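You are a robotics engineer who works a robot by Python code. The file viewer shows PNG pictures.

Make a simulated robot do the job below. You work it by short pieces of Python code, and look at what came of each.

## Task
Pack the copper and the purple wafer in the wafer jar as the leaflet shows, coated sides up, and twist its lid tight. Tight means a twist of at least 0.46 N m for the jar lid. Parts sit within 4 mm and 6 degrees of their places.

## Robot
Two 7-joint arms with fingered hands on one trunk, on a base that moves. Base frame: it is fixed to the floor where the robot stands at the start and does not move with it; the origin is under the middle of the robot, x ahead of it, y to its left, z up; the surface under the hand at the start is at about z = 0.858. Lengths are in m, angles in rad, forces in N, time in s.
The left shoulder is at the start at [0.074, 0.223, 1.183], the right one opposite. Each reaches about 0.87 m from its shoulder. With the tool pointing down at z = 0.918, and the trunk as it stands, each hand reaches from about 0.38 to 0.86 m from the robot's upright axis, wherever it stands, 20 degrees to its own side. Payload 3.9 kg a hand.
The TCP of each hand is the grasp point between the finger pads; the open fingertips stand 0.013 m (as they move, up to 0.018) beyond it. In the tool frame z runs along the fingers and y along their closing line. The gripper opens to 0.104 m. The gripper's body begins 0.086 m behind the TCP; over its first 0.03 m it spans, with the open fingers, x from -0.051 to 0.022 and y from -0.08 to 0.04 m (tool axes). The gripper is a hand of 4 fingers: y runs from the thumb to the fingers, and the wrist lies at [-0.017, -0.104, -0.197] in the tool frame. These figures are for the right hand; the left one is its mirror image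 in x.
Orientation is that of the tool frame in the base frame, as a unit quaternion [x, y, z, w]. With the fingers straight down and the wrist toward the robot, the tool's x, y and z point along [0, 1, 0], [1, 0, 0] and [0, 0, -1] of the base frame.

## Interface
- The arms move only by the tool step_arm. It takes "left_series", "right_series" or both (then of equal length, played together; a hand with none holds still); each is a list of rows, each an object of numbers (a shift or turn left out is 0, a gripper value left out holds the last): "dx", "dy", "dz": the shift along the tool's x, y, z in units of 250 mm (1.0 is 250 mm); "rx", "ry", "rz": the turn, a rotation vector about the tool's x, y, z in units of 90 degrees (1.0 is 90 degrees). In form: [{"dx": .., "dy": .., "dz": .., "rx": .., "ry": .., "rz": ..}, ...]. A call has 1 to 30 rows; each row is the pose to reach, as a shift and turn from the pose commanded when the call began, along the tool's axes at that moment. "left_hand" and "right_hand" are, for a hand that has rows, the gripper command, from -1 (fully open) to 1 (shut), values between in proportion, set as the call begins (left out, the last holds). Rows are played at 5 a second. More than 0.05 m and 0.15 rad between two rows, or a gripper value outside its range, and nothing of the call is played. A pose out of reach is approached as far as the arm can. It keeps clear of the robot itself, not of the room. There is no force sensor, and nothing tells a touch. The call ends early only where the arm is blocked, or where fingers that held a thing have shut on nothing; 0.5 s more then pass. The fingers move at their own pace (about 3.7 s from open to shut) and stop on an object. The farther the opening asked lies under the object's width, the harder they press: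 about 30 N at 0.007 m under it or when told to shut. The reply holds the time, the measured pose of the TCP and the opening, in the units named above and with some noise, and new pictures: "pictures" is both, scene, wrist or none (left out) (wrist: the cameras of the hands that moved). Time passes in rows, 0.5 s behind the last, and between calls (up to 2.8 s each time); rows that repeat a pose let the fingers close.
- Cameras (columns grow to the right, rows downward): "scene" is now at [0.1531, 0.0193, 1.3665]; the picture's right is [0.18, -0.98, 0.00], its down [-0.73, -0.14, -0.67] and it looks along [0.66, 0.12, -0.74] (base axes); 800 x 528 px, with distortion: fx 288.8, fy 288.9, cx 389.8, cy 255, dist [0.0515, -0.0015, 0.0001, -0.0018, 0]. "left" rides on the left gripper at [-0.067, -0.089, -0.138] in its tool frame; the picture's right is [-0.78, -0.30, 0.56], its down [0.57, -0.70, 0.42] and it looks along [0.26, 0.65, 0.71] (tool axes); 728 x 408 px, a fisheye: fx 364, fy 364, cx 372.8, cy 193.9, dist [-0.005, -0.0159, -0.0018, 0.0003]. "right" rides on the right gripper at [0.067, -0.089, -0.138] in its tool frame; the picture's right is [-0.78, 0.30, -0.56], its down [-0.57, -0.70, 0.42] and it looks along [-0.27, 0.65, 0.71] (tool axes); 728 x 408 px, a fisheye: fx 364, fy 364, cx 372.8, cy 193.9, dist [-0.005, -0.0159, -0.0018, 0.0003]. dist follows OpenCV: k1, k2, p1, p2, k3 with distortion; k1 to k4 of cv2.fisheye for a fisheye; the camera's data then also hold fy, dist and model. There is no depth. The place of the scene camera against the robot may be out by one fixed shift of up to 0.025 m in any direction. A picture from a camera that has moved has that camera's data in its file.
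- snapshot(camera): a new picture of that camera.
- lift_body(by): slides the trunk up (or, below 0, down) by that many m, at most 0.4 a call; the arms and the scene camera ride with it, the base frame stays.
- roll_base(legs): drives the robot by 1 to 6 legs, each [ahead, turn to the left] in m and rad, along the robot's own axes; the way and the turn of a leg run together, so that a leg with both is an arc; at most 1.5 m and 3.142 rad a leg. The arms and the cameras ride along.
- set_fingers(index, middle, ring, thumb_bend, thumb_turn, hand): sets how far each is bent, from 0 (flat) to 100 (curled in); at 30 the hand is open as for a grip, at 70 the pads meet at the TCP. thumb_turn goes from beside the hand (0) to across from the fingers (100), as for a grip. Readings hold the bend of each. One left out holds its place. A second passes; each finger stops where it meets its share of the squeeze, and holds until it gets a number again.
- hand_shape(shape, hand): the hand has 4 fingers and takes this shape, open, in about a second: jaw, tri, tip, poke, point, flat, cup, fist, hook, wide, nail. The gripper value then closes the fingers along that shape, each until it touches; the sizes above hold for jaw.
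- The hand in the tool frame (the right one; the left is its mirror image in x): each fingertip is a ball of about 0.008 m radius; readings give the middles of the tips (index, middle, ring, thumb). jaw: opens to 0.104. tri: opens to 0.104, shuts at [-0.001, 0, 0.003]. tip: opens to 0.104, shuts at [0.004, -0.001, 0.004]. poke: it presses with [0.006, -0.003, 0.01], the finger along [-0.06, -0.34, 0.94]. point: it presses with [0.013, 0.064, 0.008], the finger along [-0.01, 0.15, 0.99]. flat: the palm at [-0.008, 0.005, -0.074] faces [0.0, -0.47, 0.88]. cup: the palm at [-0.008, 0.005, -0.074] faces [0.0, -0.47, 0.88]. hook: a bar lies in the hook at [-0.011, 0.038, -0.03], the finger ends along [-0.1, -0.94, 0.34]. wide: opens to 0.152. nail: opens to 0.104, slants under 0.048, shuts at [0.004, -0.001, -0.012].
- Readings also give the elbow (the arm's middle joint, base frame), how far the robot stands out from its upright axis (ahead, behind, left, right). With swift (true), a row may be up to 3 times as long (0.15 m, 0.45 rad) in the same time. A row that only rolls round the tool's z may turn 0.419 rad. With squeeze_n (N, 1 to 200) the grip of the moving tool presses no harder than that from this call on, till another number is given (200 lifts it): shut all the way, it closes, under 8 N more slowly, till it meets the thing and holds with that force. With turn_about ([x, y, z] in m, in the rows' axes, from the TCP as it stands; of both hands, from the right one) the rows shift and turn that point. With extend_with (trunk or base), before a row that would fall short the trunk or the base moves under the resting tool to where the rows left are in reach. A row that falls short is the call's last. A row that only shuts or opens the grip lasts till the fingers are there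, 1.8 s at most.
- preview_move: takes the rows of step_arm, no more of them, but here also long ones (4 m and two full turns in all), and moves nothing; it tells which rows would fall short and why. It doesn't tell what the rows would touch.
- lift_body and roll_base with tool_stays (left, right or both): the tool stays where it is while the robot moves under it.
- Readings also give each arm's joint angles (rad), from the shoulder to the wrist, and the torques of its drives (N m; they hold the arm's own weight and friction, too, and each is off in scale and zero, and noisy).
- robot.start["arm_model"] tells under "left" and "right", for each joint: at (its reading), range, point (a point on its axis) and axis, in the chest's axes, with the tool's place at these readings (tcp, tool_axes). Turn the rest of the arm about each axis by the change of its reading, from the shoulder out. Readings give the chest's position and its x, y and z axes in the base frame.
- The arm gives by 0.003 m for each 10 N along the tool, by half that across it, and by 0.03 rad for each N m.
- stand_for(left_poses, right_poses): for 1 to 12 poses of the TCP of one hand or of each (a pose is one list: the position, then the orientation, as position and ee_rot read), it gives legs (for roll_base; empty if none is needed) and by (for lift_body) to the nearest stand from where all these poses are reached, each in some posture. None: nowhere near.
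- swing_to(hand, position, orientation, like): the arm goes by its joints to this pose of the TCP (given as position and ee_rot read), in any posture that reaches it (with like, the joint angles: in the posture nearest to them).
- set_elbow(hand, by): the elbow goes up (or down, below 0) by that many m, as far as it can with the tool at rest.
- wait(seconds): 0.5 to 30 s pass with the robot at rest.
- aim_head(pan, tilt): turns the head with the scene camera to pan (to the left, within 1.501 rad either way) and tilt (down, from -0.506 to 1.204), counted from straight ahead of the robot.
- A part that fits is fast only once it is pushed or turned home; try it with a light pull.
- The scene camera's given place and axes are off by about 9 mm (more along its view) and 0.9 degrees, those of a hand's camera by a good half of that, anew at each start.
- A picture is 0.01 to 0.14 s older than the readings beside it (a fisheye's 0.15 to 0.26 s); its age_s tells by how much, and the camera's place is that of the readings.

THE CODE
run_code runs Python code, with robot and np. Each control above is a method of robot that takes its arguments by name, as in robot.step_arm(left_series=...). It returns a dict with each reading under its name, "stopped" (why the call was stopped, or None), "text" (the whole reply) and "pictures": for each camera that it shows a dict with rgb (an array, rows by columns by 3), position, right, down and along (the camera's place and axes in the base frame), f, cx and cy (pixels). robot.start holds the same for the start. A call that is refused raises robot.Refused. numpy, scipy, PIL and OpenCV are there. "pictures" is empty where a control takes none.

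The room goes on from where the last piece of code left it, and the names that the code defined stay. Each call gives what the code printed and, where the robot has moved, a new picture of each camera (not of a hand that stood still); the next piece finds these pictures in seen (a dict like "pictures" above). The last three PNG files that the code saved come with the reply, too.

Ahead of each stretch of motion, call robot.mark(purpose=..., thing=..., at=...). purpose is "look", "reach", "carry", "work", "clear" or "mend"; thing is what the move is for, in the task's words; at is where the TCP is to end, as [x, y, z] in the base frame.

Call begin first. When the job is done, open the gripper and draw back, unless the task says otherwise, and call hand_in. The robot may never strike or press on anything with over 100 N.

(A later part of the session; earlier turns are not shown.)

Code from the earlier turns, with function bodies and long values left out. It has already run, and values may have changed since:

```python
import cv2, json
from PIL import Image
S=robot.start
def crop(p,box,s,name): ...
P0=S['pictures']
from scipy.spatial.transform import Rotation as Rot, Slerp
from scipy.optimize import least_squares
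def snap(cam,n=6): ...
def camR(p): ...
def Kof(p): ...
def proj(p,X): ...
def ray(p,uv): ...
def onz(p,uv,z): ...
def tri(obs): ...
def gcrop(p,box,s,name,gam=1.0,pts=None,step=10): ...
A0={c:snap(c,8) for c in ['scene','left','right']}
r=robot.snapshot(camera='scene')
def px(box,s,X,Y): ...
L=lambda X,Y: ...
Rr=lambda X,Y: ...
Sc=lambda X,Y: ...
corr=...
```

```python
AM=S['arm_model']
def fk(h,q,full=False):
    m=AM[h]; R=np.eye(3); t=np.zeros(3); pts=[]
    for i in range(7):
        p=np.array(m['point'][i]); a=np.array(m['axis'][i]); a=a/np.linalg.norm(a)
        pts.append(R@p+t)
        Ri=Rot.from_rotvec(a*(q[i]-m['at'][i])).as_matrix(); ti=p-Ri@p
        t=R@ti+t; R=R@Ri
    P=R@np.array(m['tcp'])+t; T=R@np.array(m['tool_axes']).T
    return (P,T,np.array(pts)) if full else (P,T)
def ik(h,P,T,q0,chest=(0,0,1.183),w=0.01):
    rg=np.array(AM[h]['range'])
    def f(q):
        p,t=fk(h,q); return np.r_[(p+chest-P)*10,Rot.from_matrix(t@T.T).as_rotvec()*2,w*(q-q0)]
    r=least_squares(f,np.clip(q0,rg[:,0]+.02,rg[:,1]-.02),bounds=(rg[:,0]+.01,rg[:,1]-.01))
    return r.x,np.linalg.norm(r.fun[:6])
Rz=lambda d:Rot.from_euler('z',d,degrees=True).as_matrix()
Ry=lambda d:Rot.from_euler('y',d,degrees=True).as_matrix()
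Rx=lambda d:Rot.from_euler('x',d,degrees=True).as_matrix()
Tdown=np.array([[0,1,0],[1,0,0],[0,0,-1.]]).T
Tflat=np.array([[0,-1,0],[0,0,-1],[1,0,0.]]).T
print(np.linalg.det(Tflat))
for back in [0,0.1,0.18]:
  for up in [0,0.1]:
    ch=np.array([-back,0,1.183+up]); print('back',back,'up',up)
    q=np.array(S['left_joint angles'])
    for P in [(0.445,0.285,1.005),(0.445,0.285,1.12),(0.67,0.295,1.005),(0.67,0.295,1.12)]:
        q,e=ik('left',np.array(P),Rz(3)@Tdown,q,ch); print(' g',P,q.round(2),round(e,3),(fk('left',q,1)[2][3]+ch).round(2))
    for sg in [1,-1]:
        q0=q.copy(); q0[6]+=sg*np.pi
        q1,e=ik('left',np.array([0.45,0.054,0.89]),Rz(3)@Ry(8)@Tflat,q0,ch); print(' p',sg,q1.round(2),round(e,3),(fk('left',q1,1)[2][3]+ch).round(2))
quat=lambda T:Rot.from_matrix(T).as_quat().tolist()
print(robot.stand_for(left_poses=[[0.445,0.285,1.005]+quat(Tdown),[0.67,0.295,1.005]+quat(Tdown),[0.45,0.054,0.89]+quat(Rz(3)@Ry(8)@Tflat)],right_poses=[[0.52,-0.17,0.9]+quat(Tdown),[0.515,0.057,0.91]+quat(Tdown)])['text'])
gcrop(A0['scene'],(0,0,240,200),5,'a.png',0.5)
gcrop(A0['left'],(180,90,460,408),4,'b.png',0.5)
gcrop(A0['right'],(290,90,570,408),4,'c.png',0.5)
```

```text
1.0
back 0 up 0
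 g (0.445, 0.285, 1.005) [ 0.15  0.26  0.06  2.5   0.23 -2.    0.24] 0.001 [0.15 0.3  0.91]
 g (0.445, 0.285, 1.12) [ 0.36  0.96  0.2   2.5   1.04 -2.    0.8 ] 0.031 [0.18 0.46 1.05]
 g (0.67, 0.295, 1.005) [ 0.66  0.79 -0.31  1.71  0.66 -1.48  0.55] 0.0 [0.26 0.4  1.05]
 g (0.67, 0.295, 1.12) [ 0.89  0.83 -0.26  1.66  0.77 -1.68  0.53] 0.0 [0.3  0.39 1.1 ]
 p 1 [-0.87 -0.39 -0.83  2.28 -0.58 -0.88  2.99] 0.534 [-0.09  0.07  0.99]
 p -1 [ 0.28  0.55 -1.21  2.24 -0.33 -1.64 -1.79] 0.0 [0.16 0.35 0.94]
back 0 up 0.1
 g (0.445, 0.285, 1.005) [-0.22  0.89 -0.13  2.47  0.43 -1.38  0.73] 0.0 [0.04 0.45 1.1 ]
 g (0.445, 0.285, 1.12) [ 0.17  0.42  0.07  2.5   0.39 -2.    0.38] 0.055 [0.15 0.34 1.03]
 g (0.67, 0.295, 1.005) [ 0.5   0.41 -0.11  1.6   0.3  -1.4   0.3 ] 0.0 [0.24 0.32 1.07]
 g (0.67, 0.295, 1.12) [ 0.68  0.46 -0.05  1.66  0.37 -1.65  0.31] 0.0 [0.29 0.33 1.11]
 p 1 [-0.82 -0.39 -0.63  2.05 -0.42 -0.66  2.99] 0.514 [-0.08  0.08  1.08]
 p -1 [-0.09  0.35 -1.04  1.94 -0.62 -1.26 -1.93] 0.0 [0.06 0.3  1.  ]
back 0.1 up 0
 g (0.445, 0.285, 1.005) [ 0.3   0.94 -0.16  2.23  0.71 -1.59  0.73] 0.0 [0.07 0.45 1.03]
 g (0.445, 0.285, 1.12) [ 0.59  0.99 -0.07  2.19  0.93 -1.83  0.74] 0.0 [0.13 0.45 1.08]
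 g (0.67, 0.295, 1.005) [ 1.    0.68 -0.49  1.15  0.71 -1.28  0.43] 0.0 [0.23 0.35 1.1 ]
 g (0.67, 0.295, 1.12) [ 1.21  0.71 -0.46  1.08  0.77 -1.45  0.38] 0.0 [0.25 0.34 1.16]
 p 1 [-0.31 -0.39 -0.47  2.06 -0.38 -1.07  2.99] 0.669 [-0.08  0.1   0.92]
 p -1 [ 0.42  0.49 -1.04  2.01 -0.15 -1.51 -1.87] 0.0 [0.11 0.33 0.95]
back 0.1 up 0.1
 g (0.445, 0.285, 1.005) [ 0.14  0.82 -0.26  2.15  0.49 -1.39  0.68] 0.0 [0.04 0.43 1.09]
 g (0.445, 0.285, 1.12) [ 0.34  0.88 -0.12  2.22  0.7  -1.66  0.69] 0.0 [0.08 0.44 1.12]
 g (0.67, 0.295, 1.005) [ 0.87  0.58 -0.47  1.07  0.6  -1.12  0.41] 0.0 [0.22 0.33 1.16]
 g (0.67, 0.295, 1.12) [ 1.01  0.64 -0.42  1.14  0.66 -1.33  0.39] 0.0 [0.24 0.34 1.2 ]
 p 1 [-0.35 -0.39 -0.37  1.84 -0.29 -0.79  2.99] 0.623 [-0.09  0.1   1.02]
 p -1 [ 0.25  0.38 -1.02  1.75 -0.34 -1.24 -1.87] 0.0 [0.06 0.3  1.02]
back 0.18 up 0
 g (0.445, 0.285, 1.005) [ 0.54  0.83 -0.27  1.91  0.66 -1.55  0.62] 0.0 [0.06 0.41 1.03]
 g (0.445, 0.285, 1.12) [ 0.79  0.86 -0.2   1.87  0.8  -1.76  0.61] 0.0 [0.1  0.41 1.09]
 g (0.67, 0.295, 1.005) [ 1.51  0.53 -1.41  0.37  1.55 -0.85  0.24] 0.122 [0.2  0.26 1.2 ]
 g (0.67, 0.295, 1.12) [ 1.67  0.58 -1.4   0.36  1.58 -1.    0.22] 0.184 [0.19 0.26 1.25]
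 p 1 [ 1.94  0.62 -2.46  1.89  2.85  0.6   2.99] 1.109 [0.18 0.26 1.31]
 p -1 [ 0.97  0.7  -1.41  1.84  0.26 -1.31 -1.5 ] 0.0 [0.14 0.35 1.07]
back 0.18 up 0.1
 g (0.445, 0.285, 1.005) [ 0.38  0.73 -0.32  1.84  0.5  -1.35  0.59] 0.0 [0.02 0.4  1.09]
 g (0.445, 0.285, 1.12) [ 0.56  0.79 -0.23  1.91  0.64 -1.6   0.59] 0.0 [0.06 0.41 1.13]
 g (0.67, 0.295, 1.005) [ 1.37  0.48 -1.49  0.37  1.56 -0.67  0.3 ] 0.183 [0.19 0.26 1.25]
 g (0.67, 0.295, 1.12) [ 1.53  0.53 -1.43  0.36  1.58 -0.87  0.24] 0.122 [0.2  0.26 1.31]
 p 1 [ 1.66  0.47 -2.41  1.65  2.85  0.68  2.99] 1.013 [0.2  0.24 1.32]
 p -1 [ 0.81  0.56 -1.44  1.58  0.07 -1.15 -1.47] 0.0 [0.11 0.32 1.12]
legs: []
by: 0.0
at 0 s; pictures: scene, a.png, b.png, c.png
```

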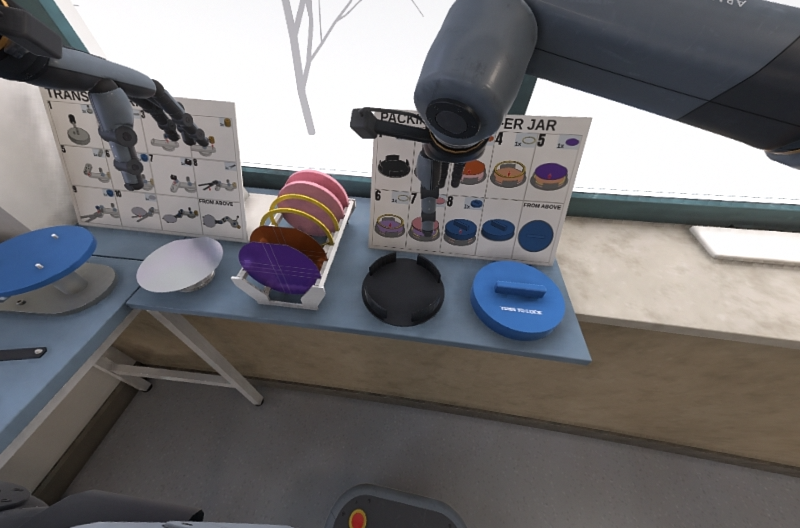

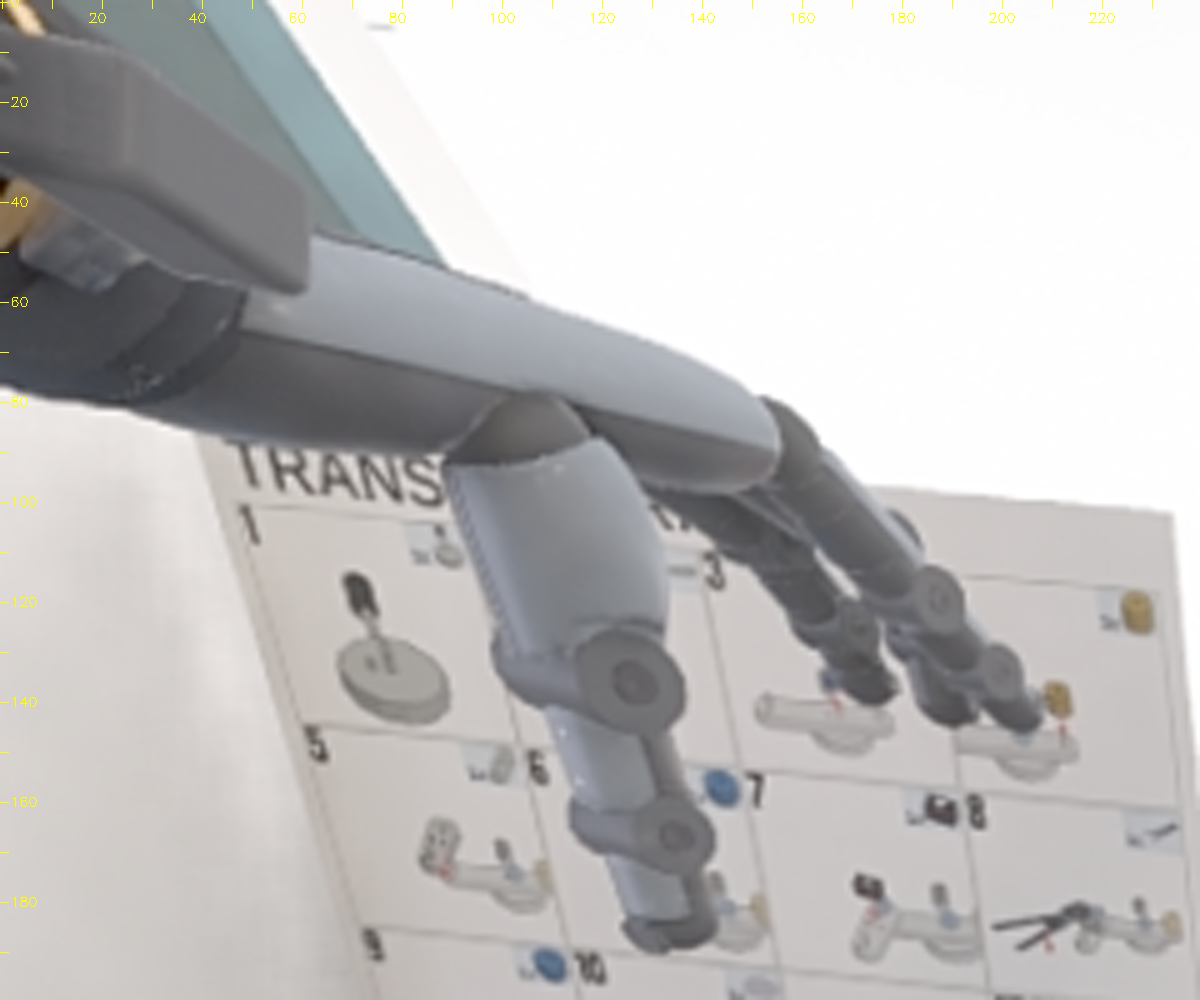

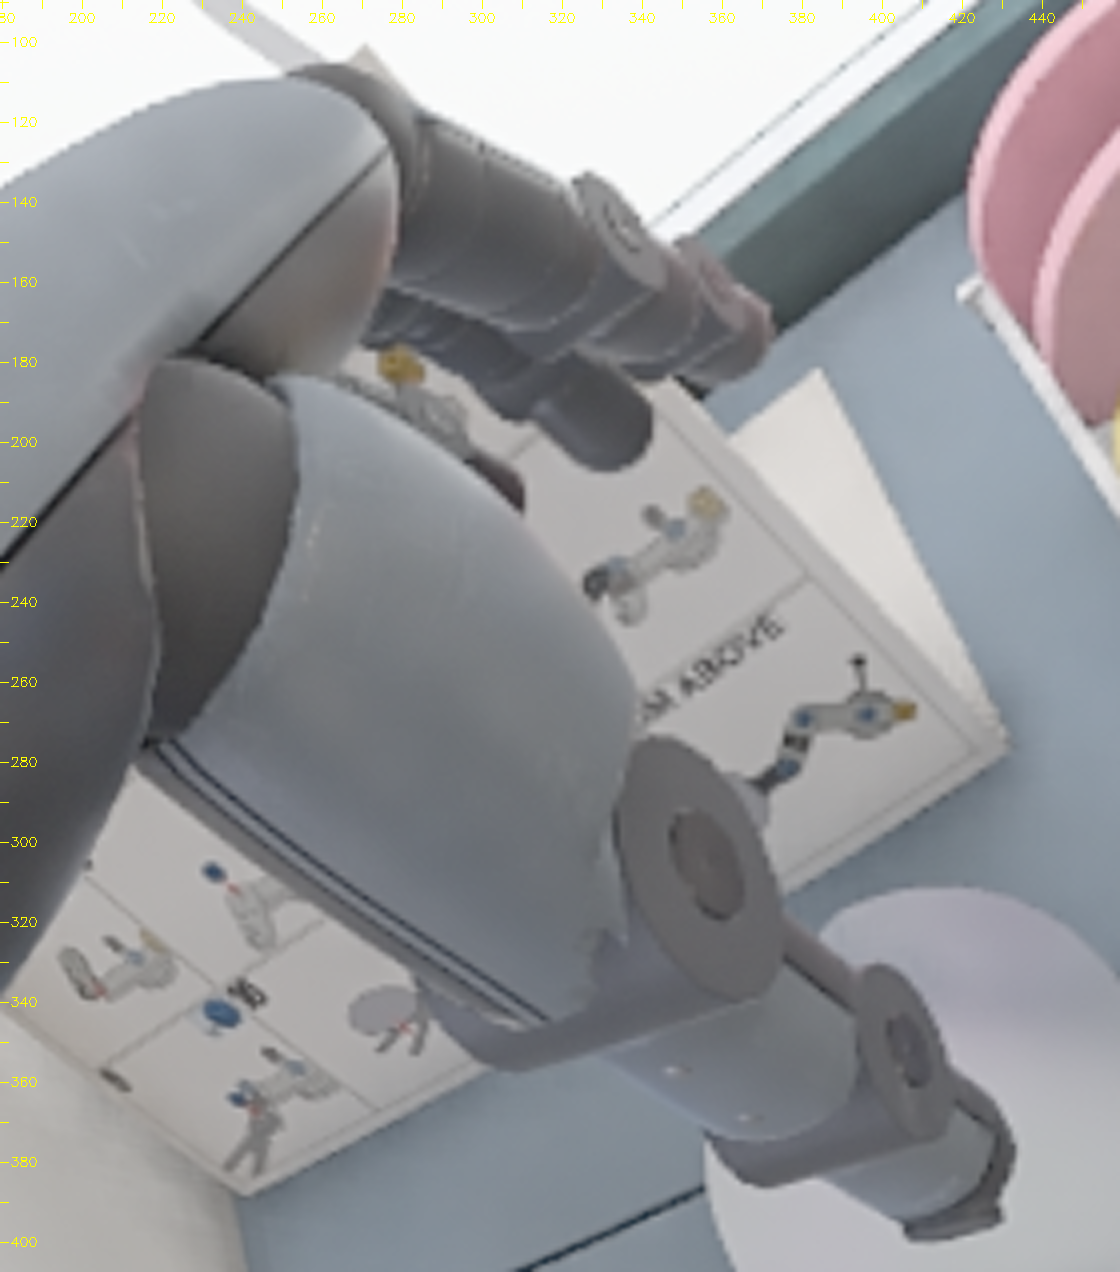

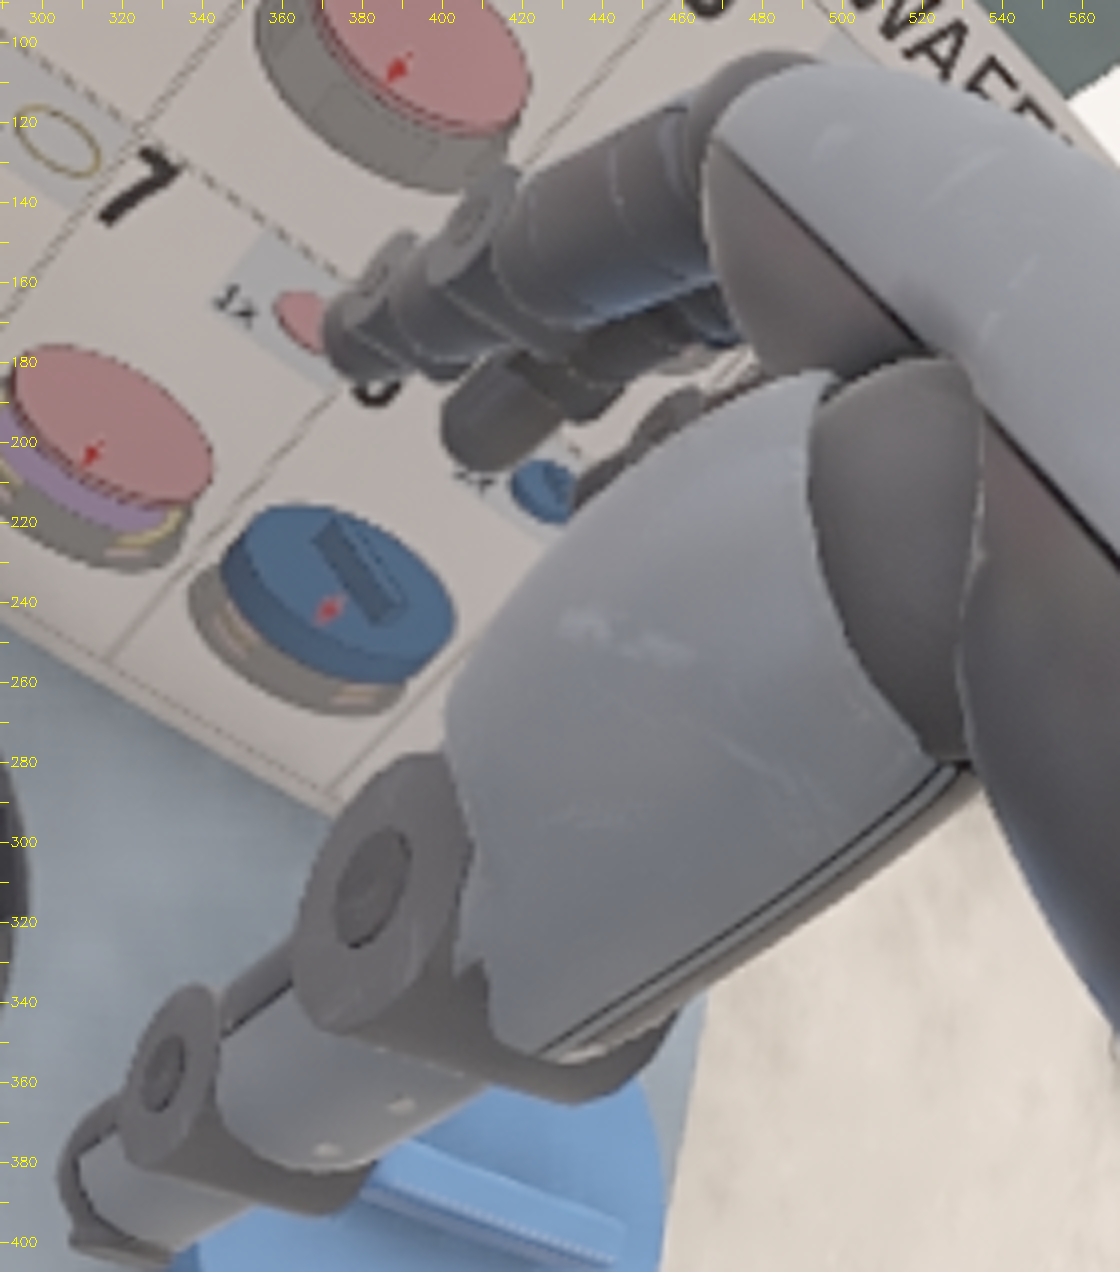

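```python
V={'s0':A0['scene'],'l0':A0['left'],'r0':A0['right']}
def o(v,box,s): return lambda X,Y:(v,px(box,s,X,Y))
L=o('l0',(400,50),4);Rr=o('r0',(0,0),3);Sc=o('s0',(220,160),6)
L2=o('l0',(600,0),6);R2=o('r0',(115,210),6);S3=o('s0',(0,0),5);L3=o('l0',(180,90),4);R3=o('r0',(290,90),4);S2=o('s0',(340,235),5)
corr={'leafBL':[L(781,337),Rr(569,537),Sc(890,527)],
'leafin':[L(790,305),Rr(592,532),Sc(921,511)],
'leaf67':[L2(206,567),Rr(768,646),Sc(1112,527)],
'leaf78':[L2(390,393),R3(108,658),Sc(1320,548)],
'leaf89':[L2(540,243),S2(678,103)],
'rackFR':[L(1088,742),Rr(153,833),Sc(624,768)],
'rackFL':[L(527,1190),Sc(67,710)],
'rackBR':[L(484,135),Rr(646,207),Sc(808,234)],
'jBLt_far':[L2(271,637),R2(704,105),Sc(1055,552)],
'jBLt_near':[L2(293,924),R2(287,172),Sc(899,648)],
'jBLb_near':[L2(281,996),Sc(905,692)],
'jBRt_far':[L2(391,521),R2(952,260),Sc(1190,565)],
'jBRb_far':[L2(396,606),R2(893,311),Sc(1183,622)],
'jBRt_near':[L2(658,533),R2(1091,659),Sc(1323,694)],
'jBRb_near':[L2(646,620),R2(1019,677),Sc(1308,738)],
'jFLt_far':[L2(452,1086),R2(138,430),Sc(872,778)],
'jFLt_near':[L2(757,1111),R2(272,905),Sc(1001,908)],
'jFRt_near':[R2(568,1060),Sc(1154,928)],
'iPIP':[S3(938,598),L3(620,228)],'iDIP':[S3(1002,672),L3(710,277)],'tMCP':[S3(635,682),L3(707,866)],'tIP':[S3(677,834),L3(907,1048)],
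'l2BR':[L3(1010,745),Sc(168,497)],
'l2yel':[L3(403,365),S3(1058,698)],
'l2yel2':[L3(903,711),Sc(110,400)],
'l2dot':[L3(858,662),Sc(106,341)],
'l2yel3':[L3(706,502),Sc(88,150)],
}
CAL={'s':np.zeros(6),'l':np.zeros(6),'r':np.zeros(6)}
def cam(v,cal=None):
    p=V[v] if isinstance(v,str) else v[1]; c=(cal or CAL)[v[0][0]]
    R0=camR(p); R=R0@Rot.from_rotvec(c[:3]).as_matrix()
    q=dict(p); q['position']=p['position']+R0@c[3:]; q['right'],q['down'],q['along']=R.T
    return q
def pose(r,h): return np.array(r[h+'_position']),Rot.from_quat(r[h+'_ee_rot']).as_matrix()
PL0,TL0=fk('left',AM['left']['at']);PL0=PL0+[0,0,1.183]
PR0,TR0=fk('right',AM['right']['at']);PR0=PR0+[0,0,1.183]
print(TL0.T@(V['l0']['position']-PL0),TR0.T@(V['r0']['position']-PR0))
known=[(L3(607,425),PL0+TL0@[0.0112,0.060,0.0037]),(R3(487,427),PR0+TR0@[-0.0112,0.060,0.0037])]
def BA(corr,known):
    ks=list(corr); X0=np.array([tri([(cam(v),uv) for v,uv in corr[k]])[0] for k in ks])
    def un(x): return {'s':x[:6],'l':x[6:12],'r':x[12:18]},x[18:].reshape(-1,3)
    def f(x):
        cal,X=un(x); C={v:cam(v,cal) for v in V}; res=[]
        for k,Xk in zip(ks,X):
            for v,uv in corr[k]: res+=list((proj(C[v],Xk)[0]-uv)/0.5)
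            if k in('leafBL','l2BR'): res.append((Xk[2]-0.859)/0.003)
        for (v,uv),Xk in known: res+=list((proj(C[v],Xk)[0]-uv)/1.0)
        res+=list(cal['s']/[.012,.012,.012,.012,.012,.014])+list(cal['l']/[.007,.007,.007,.003,.003,.004])+list(cal['r']/[.007,.007,.007,.003,.003,.004])
        return np.array(res)
    r=least_squares(f,np.r_[CAL['s'],CAL['l'],CAL['r'],X0.ravel()],loss='soft_l1',x_scale=0.01)
    cal,X=un(r.x); return cal,dict(zip(ks,X))
CAL,XP=BA(corr,known); print(CAL)
for k in XP: print(k,XP[k],[np.round(proj(cam(v),XP[k])[0]-uv,1).tolist() for v,uv in corr[k]])
for k in ['iPIP','iDIP','tMCP','tIP']: print(k,TL0.T@(XP[k]-PL0))
```

```text
[-0.0679 -0.0892 -0.1377] [ 0.0666 -0.0879 -0.138 ]
{'s': array([ 0.0028,  0.005 ,  0.0092, -0.0105,  0.0123, -0.0055]), 'l': array([ 0.002 , -0.0025, -0.0021, -0.0007, -0.0002, -0.0033]), 'r': array([-0.0033, -0.0007, -0.002 ,  0.0023, -0.0011,  0.0032])}
leafBL [0.6079 0.163  0.8594] [[0.2, 0.2], [-0.1, -0.4], [0.7, 0.1]]
leafin [0.6108 0.1553 0.8678] [[0.1, 0.1], [0.3, 0.0], [-1.2, -0.1]]
leaf67 [0.6136 0.0769 0.8692] [[-0.6, -0.5], [-0.0, 0.8], [-0.5, 0.0]]
leaf78 [ 0.6178 -0.0059  0.8667] [[-0.2, -0.5], [-0.1, 0.2], [-0.1, 0.3]]
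leaf89 [ 0.6209 -0.0884  0.8652] [[0.0, 0.1], [0.0, -0.1]]
rackFR [0.4243 0.1977 0.9272] [[0.3, 0.0], [-0.2, -0.7], [2.1, 3.0]]
rackFL [0.4157 0.3734 0.9374] [[0.0, -0.2], [-0.3, 0.2]]
rackBR [0.693  0.2113 0.9351] [[-0.1, -0.2], [-0.3, -0.0], [1.0, 0.1]]
jBLt_far [0.5759 0.0922 0.8905] [[0.2, -0.0], [-0.1, -0.3], [0.2, 0.3]]
jBLt_near [0.5227 0.1414 0.8924] [[-0.2, 0.1], [0.2, 0.4], [-0.6, -1.1]]
jBLb_near [0.5246 0.1403 0.8606] [[-0.0, -0.1], [-0.1, 0.2]]
jBRt_far [0.5796 0.0422 0.8874] [[0.2, -0.1], [-0.0, -0.3], [0.0, 0.7]]
jBRb_far [0.5765 0.0428 0.8607] [[-0.1, -0.1], [-0.0, 0.1], [-0.1, 0.0]]
jBRt_near [ 0.5306 -0.0105  0.8869] [[0.3, 0.5], [0.0, -0.2], [0.3, -0.5]]
jBRb_near [ 0.529  -0.0078  0.8608] [[-0.0, -0.1], [-0.0, -0.0], [0.0, 0.1]]
jFLt_far [0.4752 0.1386 0.8911] [[-0.1, 0.3], [0.1, 0.2], [0.0, -4.5]]
jFLt_near [0.4262 0.0863 0.89  ] [[-0.1, 0.4], [0.4, 0.2], [-0.4, -1.4]]
jFRt_near [0.4291 0.0368 0.8826] [[-0.0, -0.0], [0.1, -0.0]]
iPIP [0.5019 0.3757 1.1848] [[-0.1, 0.1], [-0.0, -0.1]]
iDIP [0.5121 0.3767 1.1604] [[0.2, -0.3], [0.0, 0.1]]
tMCP [0.4146 0.3802 1.2003] [[-0.2, 0.2], [0.0, -0.1]]
tIP [0.4042 0.385  1.168 ] [[0.0, -0.0], [-0.0, 0.0]]
l2BR [0.576  0.4562 0.8588] [[0.0, 0.2], [0.2, -0.3]]
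l2yel [0.6797 0.5138 1.0599] [[-0.0, -0.0], [-0.0, 0.0]]
l2yel2 [0.5886 0.4726 0.8968] [[0.0, -0.0], [-0.0, 0.0]]
l2dot [0.6013 0.4729 0.9164] [[-0.0, 0.0], [0.1, -0.1]]
l2yel3 [0.639  0.4746 0.9785] [[0.0, 0.1], [0.1, -0.1]]
iPIP [-0.0208  0.0436 -0.0368]
iDIP [-0.0198  0.0538 -0.0124]
tMCP [-0.0163 -0.0436 -0.0523]
tIP [-0.0115 -0.0541 -0.02  ]
at 0 s; pictures: none, as the robot has not moved
```

```python
from scipy.ndimage import map_coordinates, gaussian_filter
corr['rackFR']=corr['rackFR'][:2]; corr['jFLt_far']=corr['jFLt_far'][:2]; corr['jFLt_near']=corr['jFLt_near'][:2]
CAL,XP=BA(corr,known); print(CAL)
def circ(c,n,r,a=None):
    n=np.array(n,float);n/=np.linalg.norm(n)
    u=np.array([0,0,1.]) if abs(n[2])<.7 else np.array([1.,0,0])
    u=u-n*(u@n);u/=np.linalg.norm(u);w=np.cross(n,u)
    a=np.radians(np.arange(0,360,3.) if a is None else a)
    return np.array(c)+r*(np.outer(np.cos(a),u)+np.outer(np.sin(a),w))
def cdist(p,c,n,r,uv):
    Q=proj(p,circ(c,n,r,np.arange(0,361,2.))); a=Q[:-1];d=Q[1:]-a
    out=[]
    for x in np.atleast_2d(uv):
        t=np.clip(((x-a)*d).sum(1)/(d*d).sum(1),0,1); e=x-(a+t[:,None]*d); D=np.hypot(*e.T); i=D.argmin()
        out.append(D[i]*np.sign(d[i,0]*e[i,1]-d[i,1]*e[i,0]))
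    return np.array(out)
def nrm(yaw,pit): return np.array([np.cos(yaw)*np.cos(pit),np.sin(yaw)*np.cos(pit),np.sin(pit)])
def PT(f,l): return (f(0,0)[0],np.array([f(*x)[1] for x in l]))
E={'purple':[PT(L,[(506,1055),(520,1015),(560,963),(620,905),(870,697),(930,661),(985,646),(1004,675),(985,730),(930,806),(860,881),(780,954),(700,1009),(600,1062),(535,1081)]),
             PT(Sc,[(112,575),(130,522),(165,498),(450,524),(520,567),(575,630),(603,692),(555,762),(500,800),(440,803),(350,785),(270,753),(190,700),(135,637)])],
   'copper':[PT(L,[(415,900),(428,852),(470,783),(520,727),(770,535),(830,510),(880,520),(895,560),(870,625),(820,702),(740,785),(640,865),(540,919),(470,937)]),
             PT(Sc,[(180,475),(195,432),(230,402),(500,428),(570,477),(620,535),(641,585)])]}
D={}
for k,obs in E.items():
    def f(x): return np.concatenate([cdist(cam(v),x[:3],nrm(x[3],x[4]),x[5],uv) for v,uv in obs])
    r=least_squares(f,[0.46,0.285,0.94,0.05,0,0.075],loss='soft_l1',f_scale=0.5); D[k]=r.x; print(k,r.x,np.degrees(r.x[3:5]),r.fun.std())
# thick discs: silhouette of two rims
def sil(p,c,n,r,t,uv):
    Q=np.vstack([proj(p,circ(c+s*t/2*np.array(n),n,r,np.arange(0,360,2.))) for s in(-1,1)])
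    from scipy.spatial import ConvexHull
    eq=ConvexHull(Q).equations
    return (np.atleast_2d(uv)@eq[:,:2].T+eq[:,2]).max(1)
E2={'ring1':[PT(L,[(322,745),(335,675),(385,583),(450,507),(540,436),(620,393),(700,376),(760,394),(788,440),(345,800),(420,814)]),
            PT(Rr,[(54,190),(65,140),(100,117),(150,137),(210,200),(270,290),(315,385),(336,460),(62,250),(105,350),(170,435),(240,487)]),
            PT(Sc,[(243,380),(275,317),(340,290),(400,286),(480,301),(560,339),(630,398),(678,480)])],
    'ring2':[PT(L,[(235,600),(255,520),(310,432),(390,352),(480,295),(570,268),(640,281),(683,335),(255,665)]),
            PT(Rr,[(147,120),(163,63),(215,36),(270,57),(330,112),(385,200),(420,290),(431,350)]),
            PT(Sc,[(300,290),(325,243),(380,210),(440,202),(520,218),(600,259),(670,327),(712,400)])],
    'pad1':[PT(L,[(153,480),(168,395),(220,305),(300,229),(380,184),(460,169),(530,187),(585,245),(590,350),(190,558),(270,604)]),
            PT(Rr,[(229,100),(245,25),(430,12),(475,80),(510,165),(524,240),(245,175),(300,270),(360,328)]),
            PT(Sc,[(352,200),(395,151),(490,124),(580,143),(660,196),(720,262),(745,320),(400,365),(470,414)])],
    'pad2':[PT(L,[(90,370),(105,290),(160,205),(240,133),(330,95),(400,94),(470,130),(98,430)]),
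            PT(Rr,[(563,8),(590,70),(604,140),(602,180)]),
            PT(Sc,[(405,125),(450,79),(530,57),(620,78),(700,133),(750,195),(771,245)])]}
for (k,obs),x0 in zip(E2.items(),[.535,.58,.625,.67]):
    def f(x): return np.r_[np.concatenate([sil(cam(v),x[:3],nrm(x[3],x[4]),x[5],x[6],uv) for v,uv in obs]),(x[6]-.005)*300,(x[5]-.075)*300]
    r=least_squares(f,[x0,0.29,0.94,0.05,0,0.075,0.005],loss='soft_l1',f_scale=0.5); D[k]=r.x; print(k,r.x,np.degrees(r.x[3:5]),r.fun.std())
for k in D: print(k,'top',circ(D[k][:3],nrm(*D[k][3:5]),D[k][5],[0])[0])
EJ=[PT(R2,[(83,560),(100,420),(160,300),(240,208),(780,160),(880,235),(1068,720),(1040,825),(900,1000),(780,1078),(640,1113),(480,1090),(330,1020),(200,890),(115,720)]),
    PT(L2,[(203,850),(222,740),(330,598),(720,635),(225,970),(290,1095),(380,1180),(480,1235),(600,1258),(720,1240)]),
    PT(Sc,[(851,790),(872,705),(1110,589),(1338,745),(1347,800),(1320,885),(1240,960),(1100,998),(980,968),(890,890)])]
def f(x): return np.r_[np.concatenate([sil(cam(v),x[:3],[0,0,1],x[3],0.003,uv) for v,uv in EJ])]
r=least_squares(f,[.5,.065,.86,.087]);print('jar',r.x,r.fun.std());J=r.x
EL=[PT(S2,[(652,300),(668,215),(720,155),(830,128),(940,152),(1040,215),(1105,290),(1126,355),(1105,430),(1040,498),(930,528),(820,505),(720,435),(665,355)]),PT(L2,[(689,210),(700,155),(735,108),(692,300),(715,395),(760,470)])]
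def f(x): return np.r_[np.concatenate([sil(cam(v),np.array([x[0],x[1],.858+x[2]/2]),[0,0,1],x[3],x[2],uv) for v,uv in EL])]
r=least_squares(f,[.51,-.17,.03,.087]);print('lid',r.x,r.fun.std());LID=r.x
print(onz(cam('s0'),[S2(0,468)[1],S2(600,540)[1],S2(1258,627)[1],[127,304]],0.858))
```

```text
{'s': array([-0.001 ,  0.0073,  0.0075, -0.0119,  0.0094, -0.0068]), 'l': array([ 0.0004, -0.0028, -0.0042, -0.0006, -0.0007, -0.004 ]), 'r': array([-0.0013,  0.0019, -0.0028,  0.0017, -0.0006,  0.0032])}
purple [ 0.443   0.2878  0.9492  0.0437 -0.0179  0.0743] [ 2.5021 -1.0249] 0.6262719233974237
copper [0.4866 0.2894 0.9486 0.0435 0.0119 0.0741] [2.4909 0.6791] 0.27658937676575424
ring1 [ 0.5329  0.291   0.945   0.0408 -0.0087  0.0753  0.0011] [ 2.34   -0.4998] 0.7632369693559167
ring2 [0.5776 0.2925 0.9439 0.0334 0.0103 0.0758 0.0018] [1.9145 0.5878] 0.5894739301415406
pad1 [ 0.6214  0.2949  0.9446  0.0316 -0.0324  0.0753  0.005 ] [ 1.8123 -1.8555] 0.5891365877306528
pad2 [ 0.665   0.2962  0.9439  0.0452 -0.0228  0.0761  0.005 ] [ 2.5881 -1.305 ] 0.5139559479071885
purple top [0.4443 0.2879 1.0235]
copper top [0.4857 0.2894 1.0227]
ring1 top [0.5335 0.291  1.0203]
ring2 top [0.5768 0.2925 1.0196]
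pad1 top [0.6238 0.295  1.0199]
pad2 top [0.6668 0.2963 1.02  ]
jar [0.5033 0.0644 0.858  0.0874] 0.5370735804313239
lid [ 0.5121 -0.1624  0.029   0.0854] 0.45277548910993115
[[ 0.3904  0.1706  0.858 ]
 [ 0.4007 -0.0568  0.858 ]
 [ 0.4108 -0.2819  0.858 ]
 [ 0.3749  0.5979  0.858 ]]
at 0 s; pictures: none, as the robot has not moved
```

```python
from scipy.interpolate import PchipInterpolator, CubicSpline
from scipy.spatial.transform import RotationSpline
CMD={'left':(PL0.copy(),Tdown.copy()),'right':(PR0.copy(),Tdown.copy())}
LAST=S
def dense(start,wps,blend=0.0,N=400):
    W=[start]+[(np.array(p,float),t) for p,t in wps]
    d=[max(np.linalg.norm(b[0]-a[0])/0.04,Rot.from_matrix(a[1].T@b[1]).magnitude()/0.14,1e-6) for a,b in zip(W,W[1:])]
    s=np.r_[0,np.cumsum(d)]; u=np.linspace(0,s[-1],N)
    Pw=np.array([w[0] for w in W])
    P=PchipInterpolator(s,Pw)(u) if (blend and len(W)>2) else np.stack([np.interp(u,s,Pw[:,i]) for i in range(3)],1)
    return P,Slerp(s,Rot.from_matrix([w[1] for w in W]))(u.clip(0,s[-1]))
def path(start,wps,v=0.04,w=0.14,n=None,blend=1,ease=2):
    P,R=dense(start,wps,blend)
    c=np.r_[0,np.cumsum(np.maximum(np.linalg.norm(np.diff(P,axis=0),axis=1)/v,(R[:-1].inv()*R[1:]).magnitude()/w)+1e-9)]
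    def prof(n): 
        i=np.arange(n); return np.minimum(1,np.minimum(i+1,n-i)/(ease+1))
    if n is None:
        n=1
        while prof(n).sum()<c[-1]: n+=1
    t=(np.cumsum(prof(n))/prof(n).sum()*c[-1]).clip(0,c[-1])
    Pn=np.stack([np.interp(t,c,P[:,i]) for i in range(3)],1); Rn=Slerp(c,R)(t).as_matrix()
    return list(zip(Pn,Rn))
def rows(h,ps):
    P0,T0=CMD[h]; out=[]
    for P,T in ps:
        d=T0.T@(P-P0)/0.25; r=Rot.from_matrix(T0.T@T).as_rotvec()/(np.pi/2)
        out.append(dict(zip(['dx','dy','dz','rx','ry','rz'],[float(x) for x in np.r_[d,r]])))
    return out
def rep(r,h):
    P,T=pose(r,h)
    print(h,'t',r['clock'],'stop',r['stopped'],'P',P,'err mm',((P-CMD[h][0])*1000).round(1),'rot err deg',np.degrees(Rot.from_matrix(T@CMD[h][1].T).as_rotvec()).round(2),'gap',r[h+'_finger_gap'])
    print('   q',r[h+'_joint angles'],'tau',r[h+'_joint torques'],'bend',r[h+'_bend'],'chest',r['chest position'])
def play(left=None,right=None,**kw):
    global LAST
    ser={h:p for h,p in(('left',left),('right',right)) if p}
    n=max(len(p) for p in ser.values())
    ser={h:p+[p[-1]]*(n-len(p)) for h,p in ser.items()}
    for i in range(0,n,30):
        a={h+'_series':rows(h,p[i:i+30]) for h,p in ser.items()}
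        r=robot.step_arm(**a,**kw); LAST=r
        for h,p in ser.items(): CMD[h]=p[i:i+30][-1]
        if r['stopped']: print(r['text']); break
    for h in ser: rep(r,h)
    return r
def go(h,wps,v=0.04,w=0.14,n=None,blend=1,ease=2,**kw): return play(**{h:path(CMD[h],wps,v,w,n,blend,ease)},**kw)
VP={}
def view(name,n=4):
    c={'s':'scene','l':'left','r':'right'}[name[0]]
    V[name]=snap(c,n); VP[name]=dict(r=LAST,cmd=dict(CMD)); return V[name]
YAW=2.4
PK=(np.array([0.47,-0.145,0.99]),Rz(45)@Tdown)
mid=(np.array([0.49,-0.115,1.075]),Rz(22)@Tdown)
print(robot.preview_move(right_series=rows('right',path(CMD['right'],[mid,PK])))['text'])
robot.mark(purpose='clear',thing='wafer jar',at=PK[0].tolist())
r=go('right',[mid]); view('r1'); view('s1')
gcrop(V['s1'],(360,100,600,280),6,'a.png',0.8)
```

```text
right hand would fall short: row 8, 9 (row 8: joint 7 at its end (1 is at the shoulder); short by 0.01 m and 0.035 rad; another posture of the arm reaches the last pose; with extend_with the robot looks for a place from which the rows are in reach)
right fingertips at the last pose, as now bent (base frame): [[0.503, -0.095, 0.987], [0.52, -0.11, 0.986], [0.537, -0.128, 0.99], [0.428, -0.187, 0.989]]
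right t 1.6 stop None P [ 0.4888 -0.1149  1.0762] err mm [-1.2  0.1  1.2] rot err deg [-0.03 -0.25 -0.14] gap 0.1037
   q [1.22, 1.419, -0.885, 2.098, -1.724, 1.187, -2.489] tau [11.44, 5.21, 9.72, -1.76, 0.5, -0.72, 0.05] bend [30.0, 30.0, 30.0, 30.0, 98.0] chest [0.0, -0.0009, 1.1829]
at 2 s; pictures: scene, right, a.png
```

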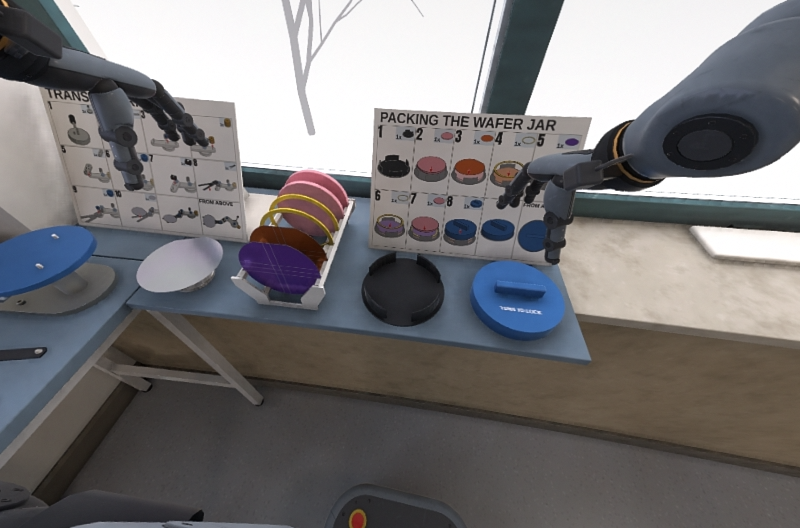

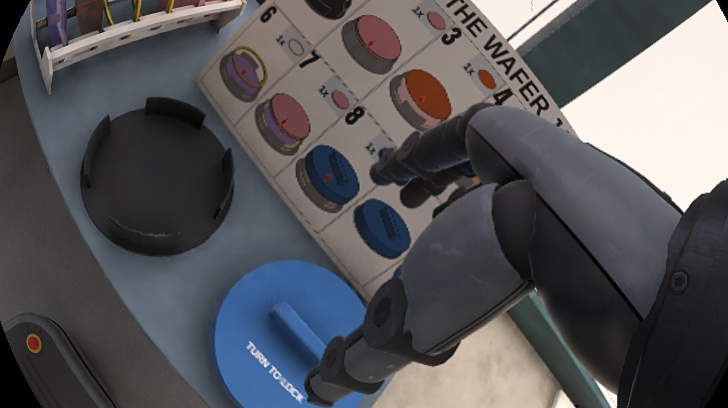

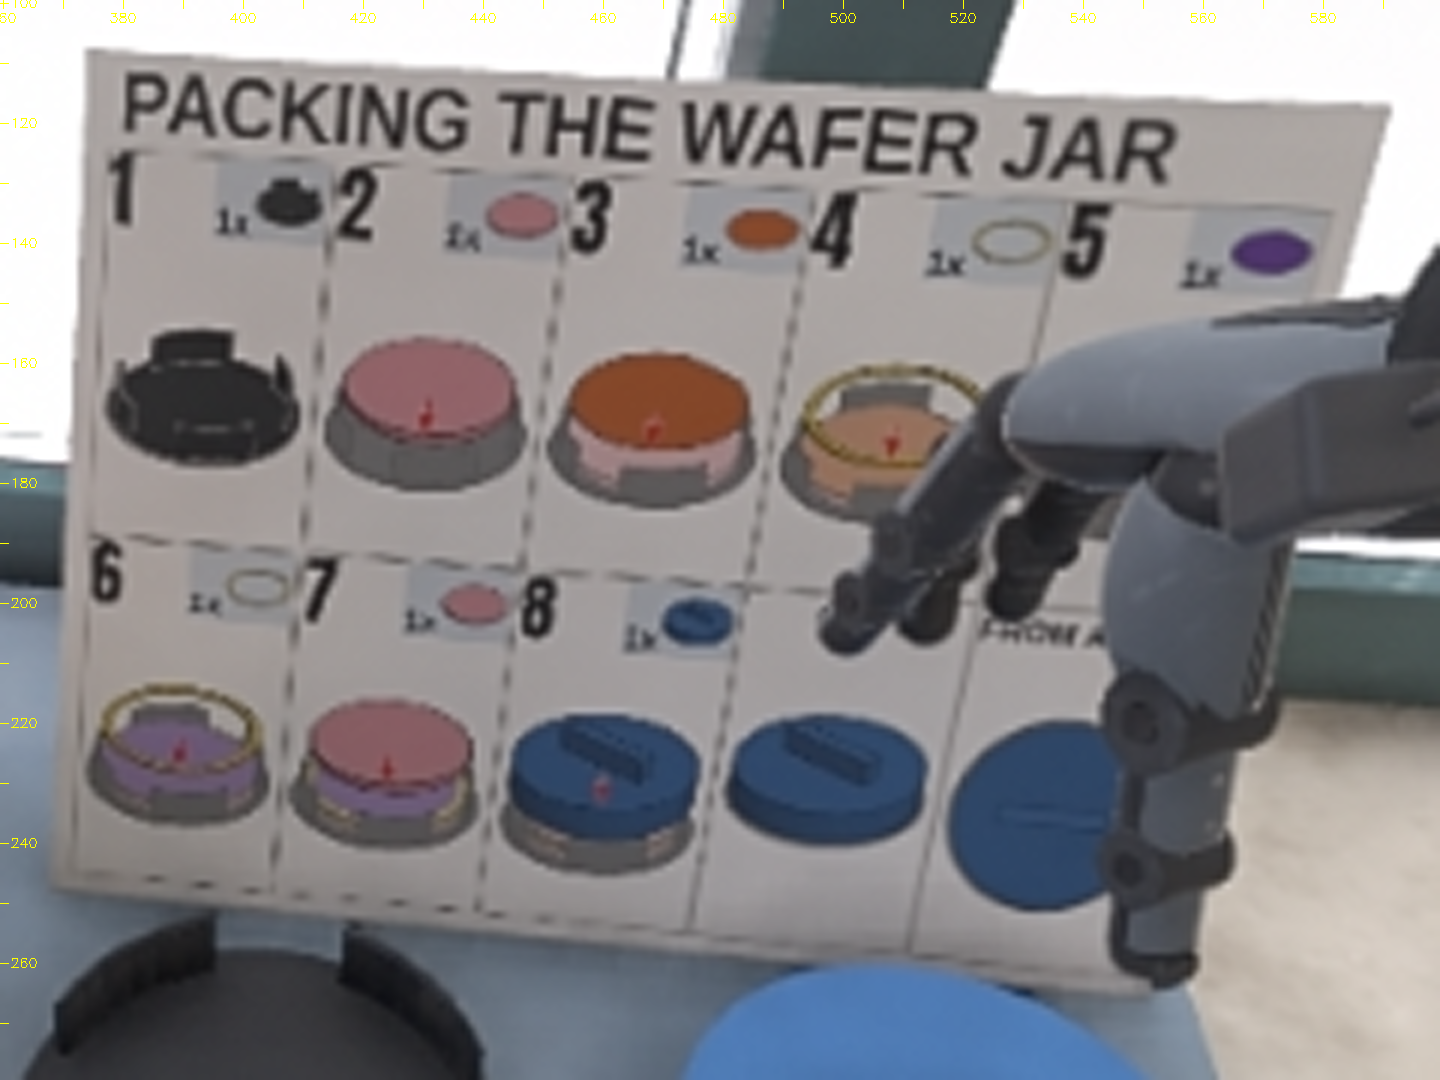

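```python
def rect(v,O,U,W,size,res,name=None,gam=1):
    a,b=np.meshgrid(np.arange(size[0])*res,np.arange(size[1])*res)
    X=np.array(O)+a.reshape(-1,1)*np.array(U)+b.reshape(-1,1)*np.array(W)
    uv=proj(cam(v),X).reshape(size[1],size[0],2).astype(np.float32)
    im=cv2.remap(V[v]['rgbf'].astype(np.float32),uv[...,0],uv[...,1],cv2.INTER_CUBIC).clip(0,255)
    im=(255*(im/255)**gam).astype(np.uint8)
    if name: Image.fromarray(im).save(name)
    return im
ex=Rz(YAW)[:,0];ey=Rz(YAW)[:,1];ez=np.array([0,0,1.])
X,e=tri([(cam('s1'),px((360,100),6,762,230)),(cam('r1'),[486.5,78])]);print(X,e)
up=X-XP['leafBL'];up-=ey*(up@ey);up/=np.linalg.norm(up);print(up)
rect('r1',XP['leafBL']+up*0.26,-ey,-up,(1400,900),0.0003,'a.png',0.7)
rect('s0',XP['leafBL']+up*0.26-ey*0.24,-ey,-up,(1000,600),0.0002,'b.png',0.7)
def flipR(T0,T1,f):
    # roll about the wrist's axis in the sense that lowers joint 7
    a=np.array([0,0.602,0.7985]); rv=Rot.from_matrix(T0.T@T1).as_rotvec(); ang=np.linalg.norm(rv); ax=rv/ang
    if ax@a<0: ax=-ax; ang=2*np.pi-ang
    return T0@Rot.from_rotvec(ax*ang*f).as_matrix()
TG=Rz(YAW)@Tdown; TP=Rz(YAW)@Ry(6)@Tflat
for x in [0.444,0.667]:
    ps=[(np.array([x,0.29,1.06]),TG),(np.array([x,0.29,1.005]),TG),(np.array([x,0.29,1.17]),TG)]
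    for f in [.25,.5,.75,1]: ps.append((np.array([x+(0.42-x)*f,0.29-0.23*f,1.17-0.15*f*f]),flipR(TG,TP,f)))
    ps+=[(np.array([0.44,0.06,0.885]),TP),(np.array([0.38,0.06,0.885]),TP)]
    print(robot.preview_move(left_series=rows('left',ps))['text'])
for f in [.25,.5,.75]: print(flipR(TG,TP,f)[:,2])
```

```text
[ 0.7524 -0.0678  1.0795] [array([-0.3,  0.5]), array([ 0.9, -0.2])]
[0.5209 0.0218 0.8533]
left hand would fall short: row 1, 2, 3, 4, 5, 6, 7, 8, 9 (row 1: joint 4, 6 at its end (1 is at the shoulder); short by 0.023 m and 0.0 rad; another posture of the arm reaches the last pose; with extend_with the robot looks for a place from which the rows are in reach)
left fingertips at the last pose, as now bent (base frame): [[0.376, 0.072, 0.826], [0.378, 0.049, 0.825], [0.375, 0.025, 0.825], [0.387, 0.06, 0.944]]
left hand would fall short: row 7, 8 (row 7: joint 4, 6 at its end (1 is at the shoulder); short by 0.107 m and 0.803 rad; another posture of the arm reaches the last pose; with extend_with the robot looks for a place from which the rows are in reach)
left fingertips at the last pose, as now bent (base frame): [[0.376, 0.072, 0.826], [0.378, 0.049, 0.825], [0.375, 0.025, 0.825], [0.387, 0.06, 0.944]]
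[ 0.1257  0.4788 -0.8689]
[ 0.4688  0.6894 -0.5523]
[ 0.8283  0.5083 -0.2357]
at 2 s; pictures: scene, a.png, b.png
```

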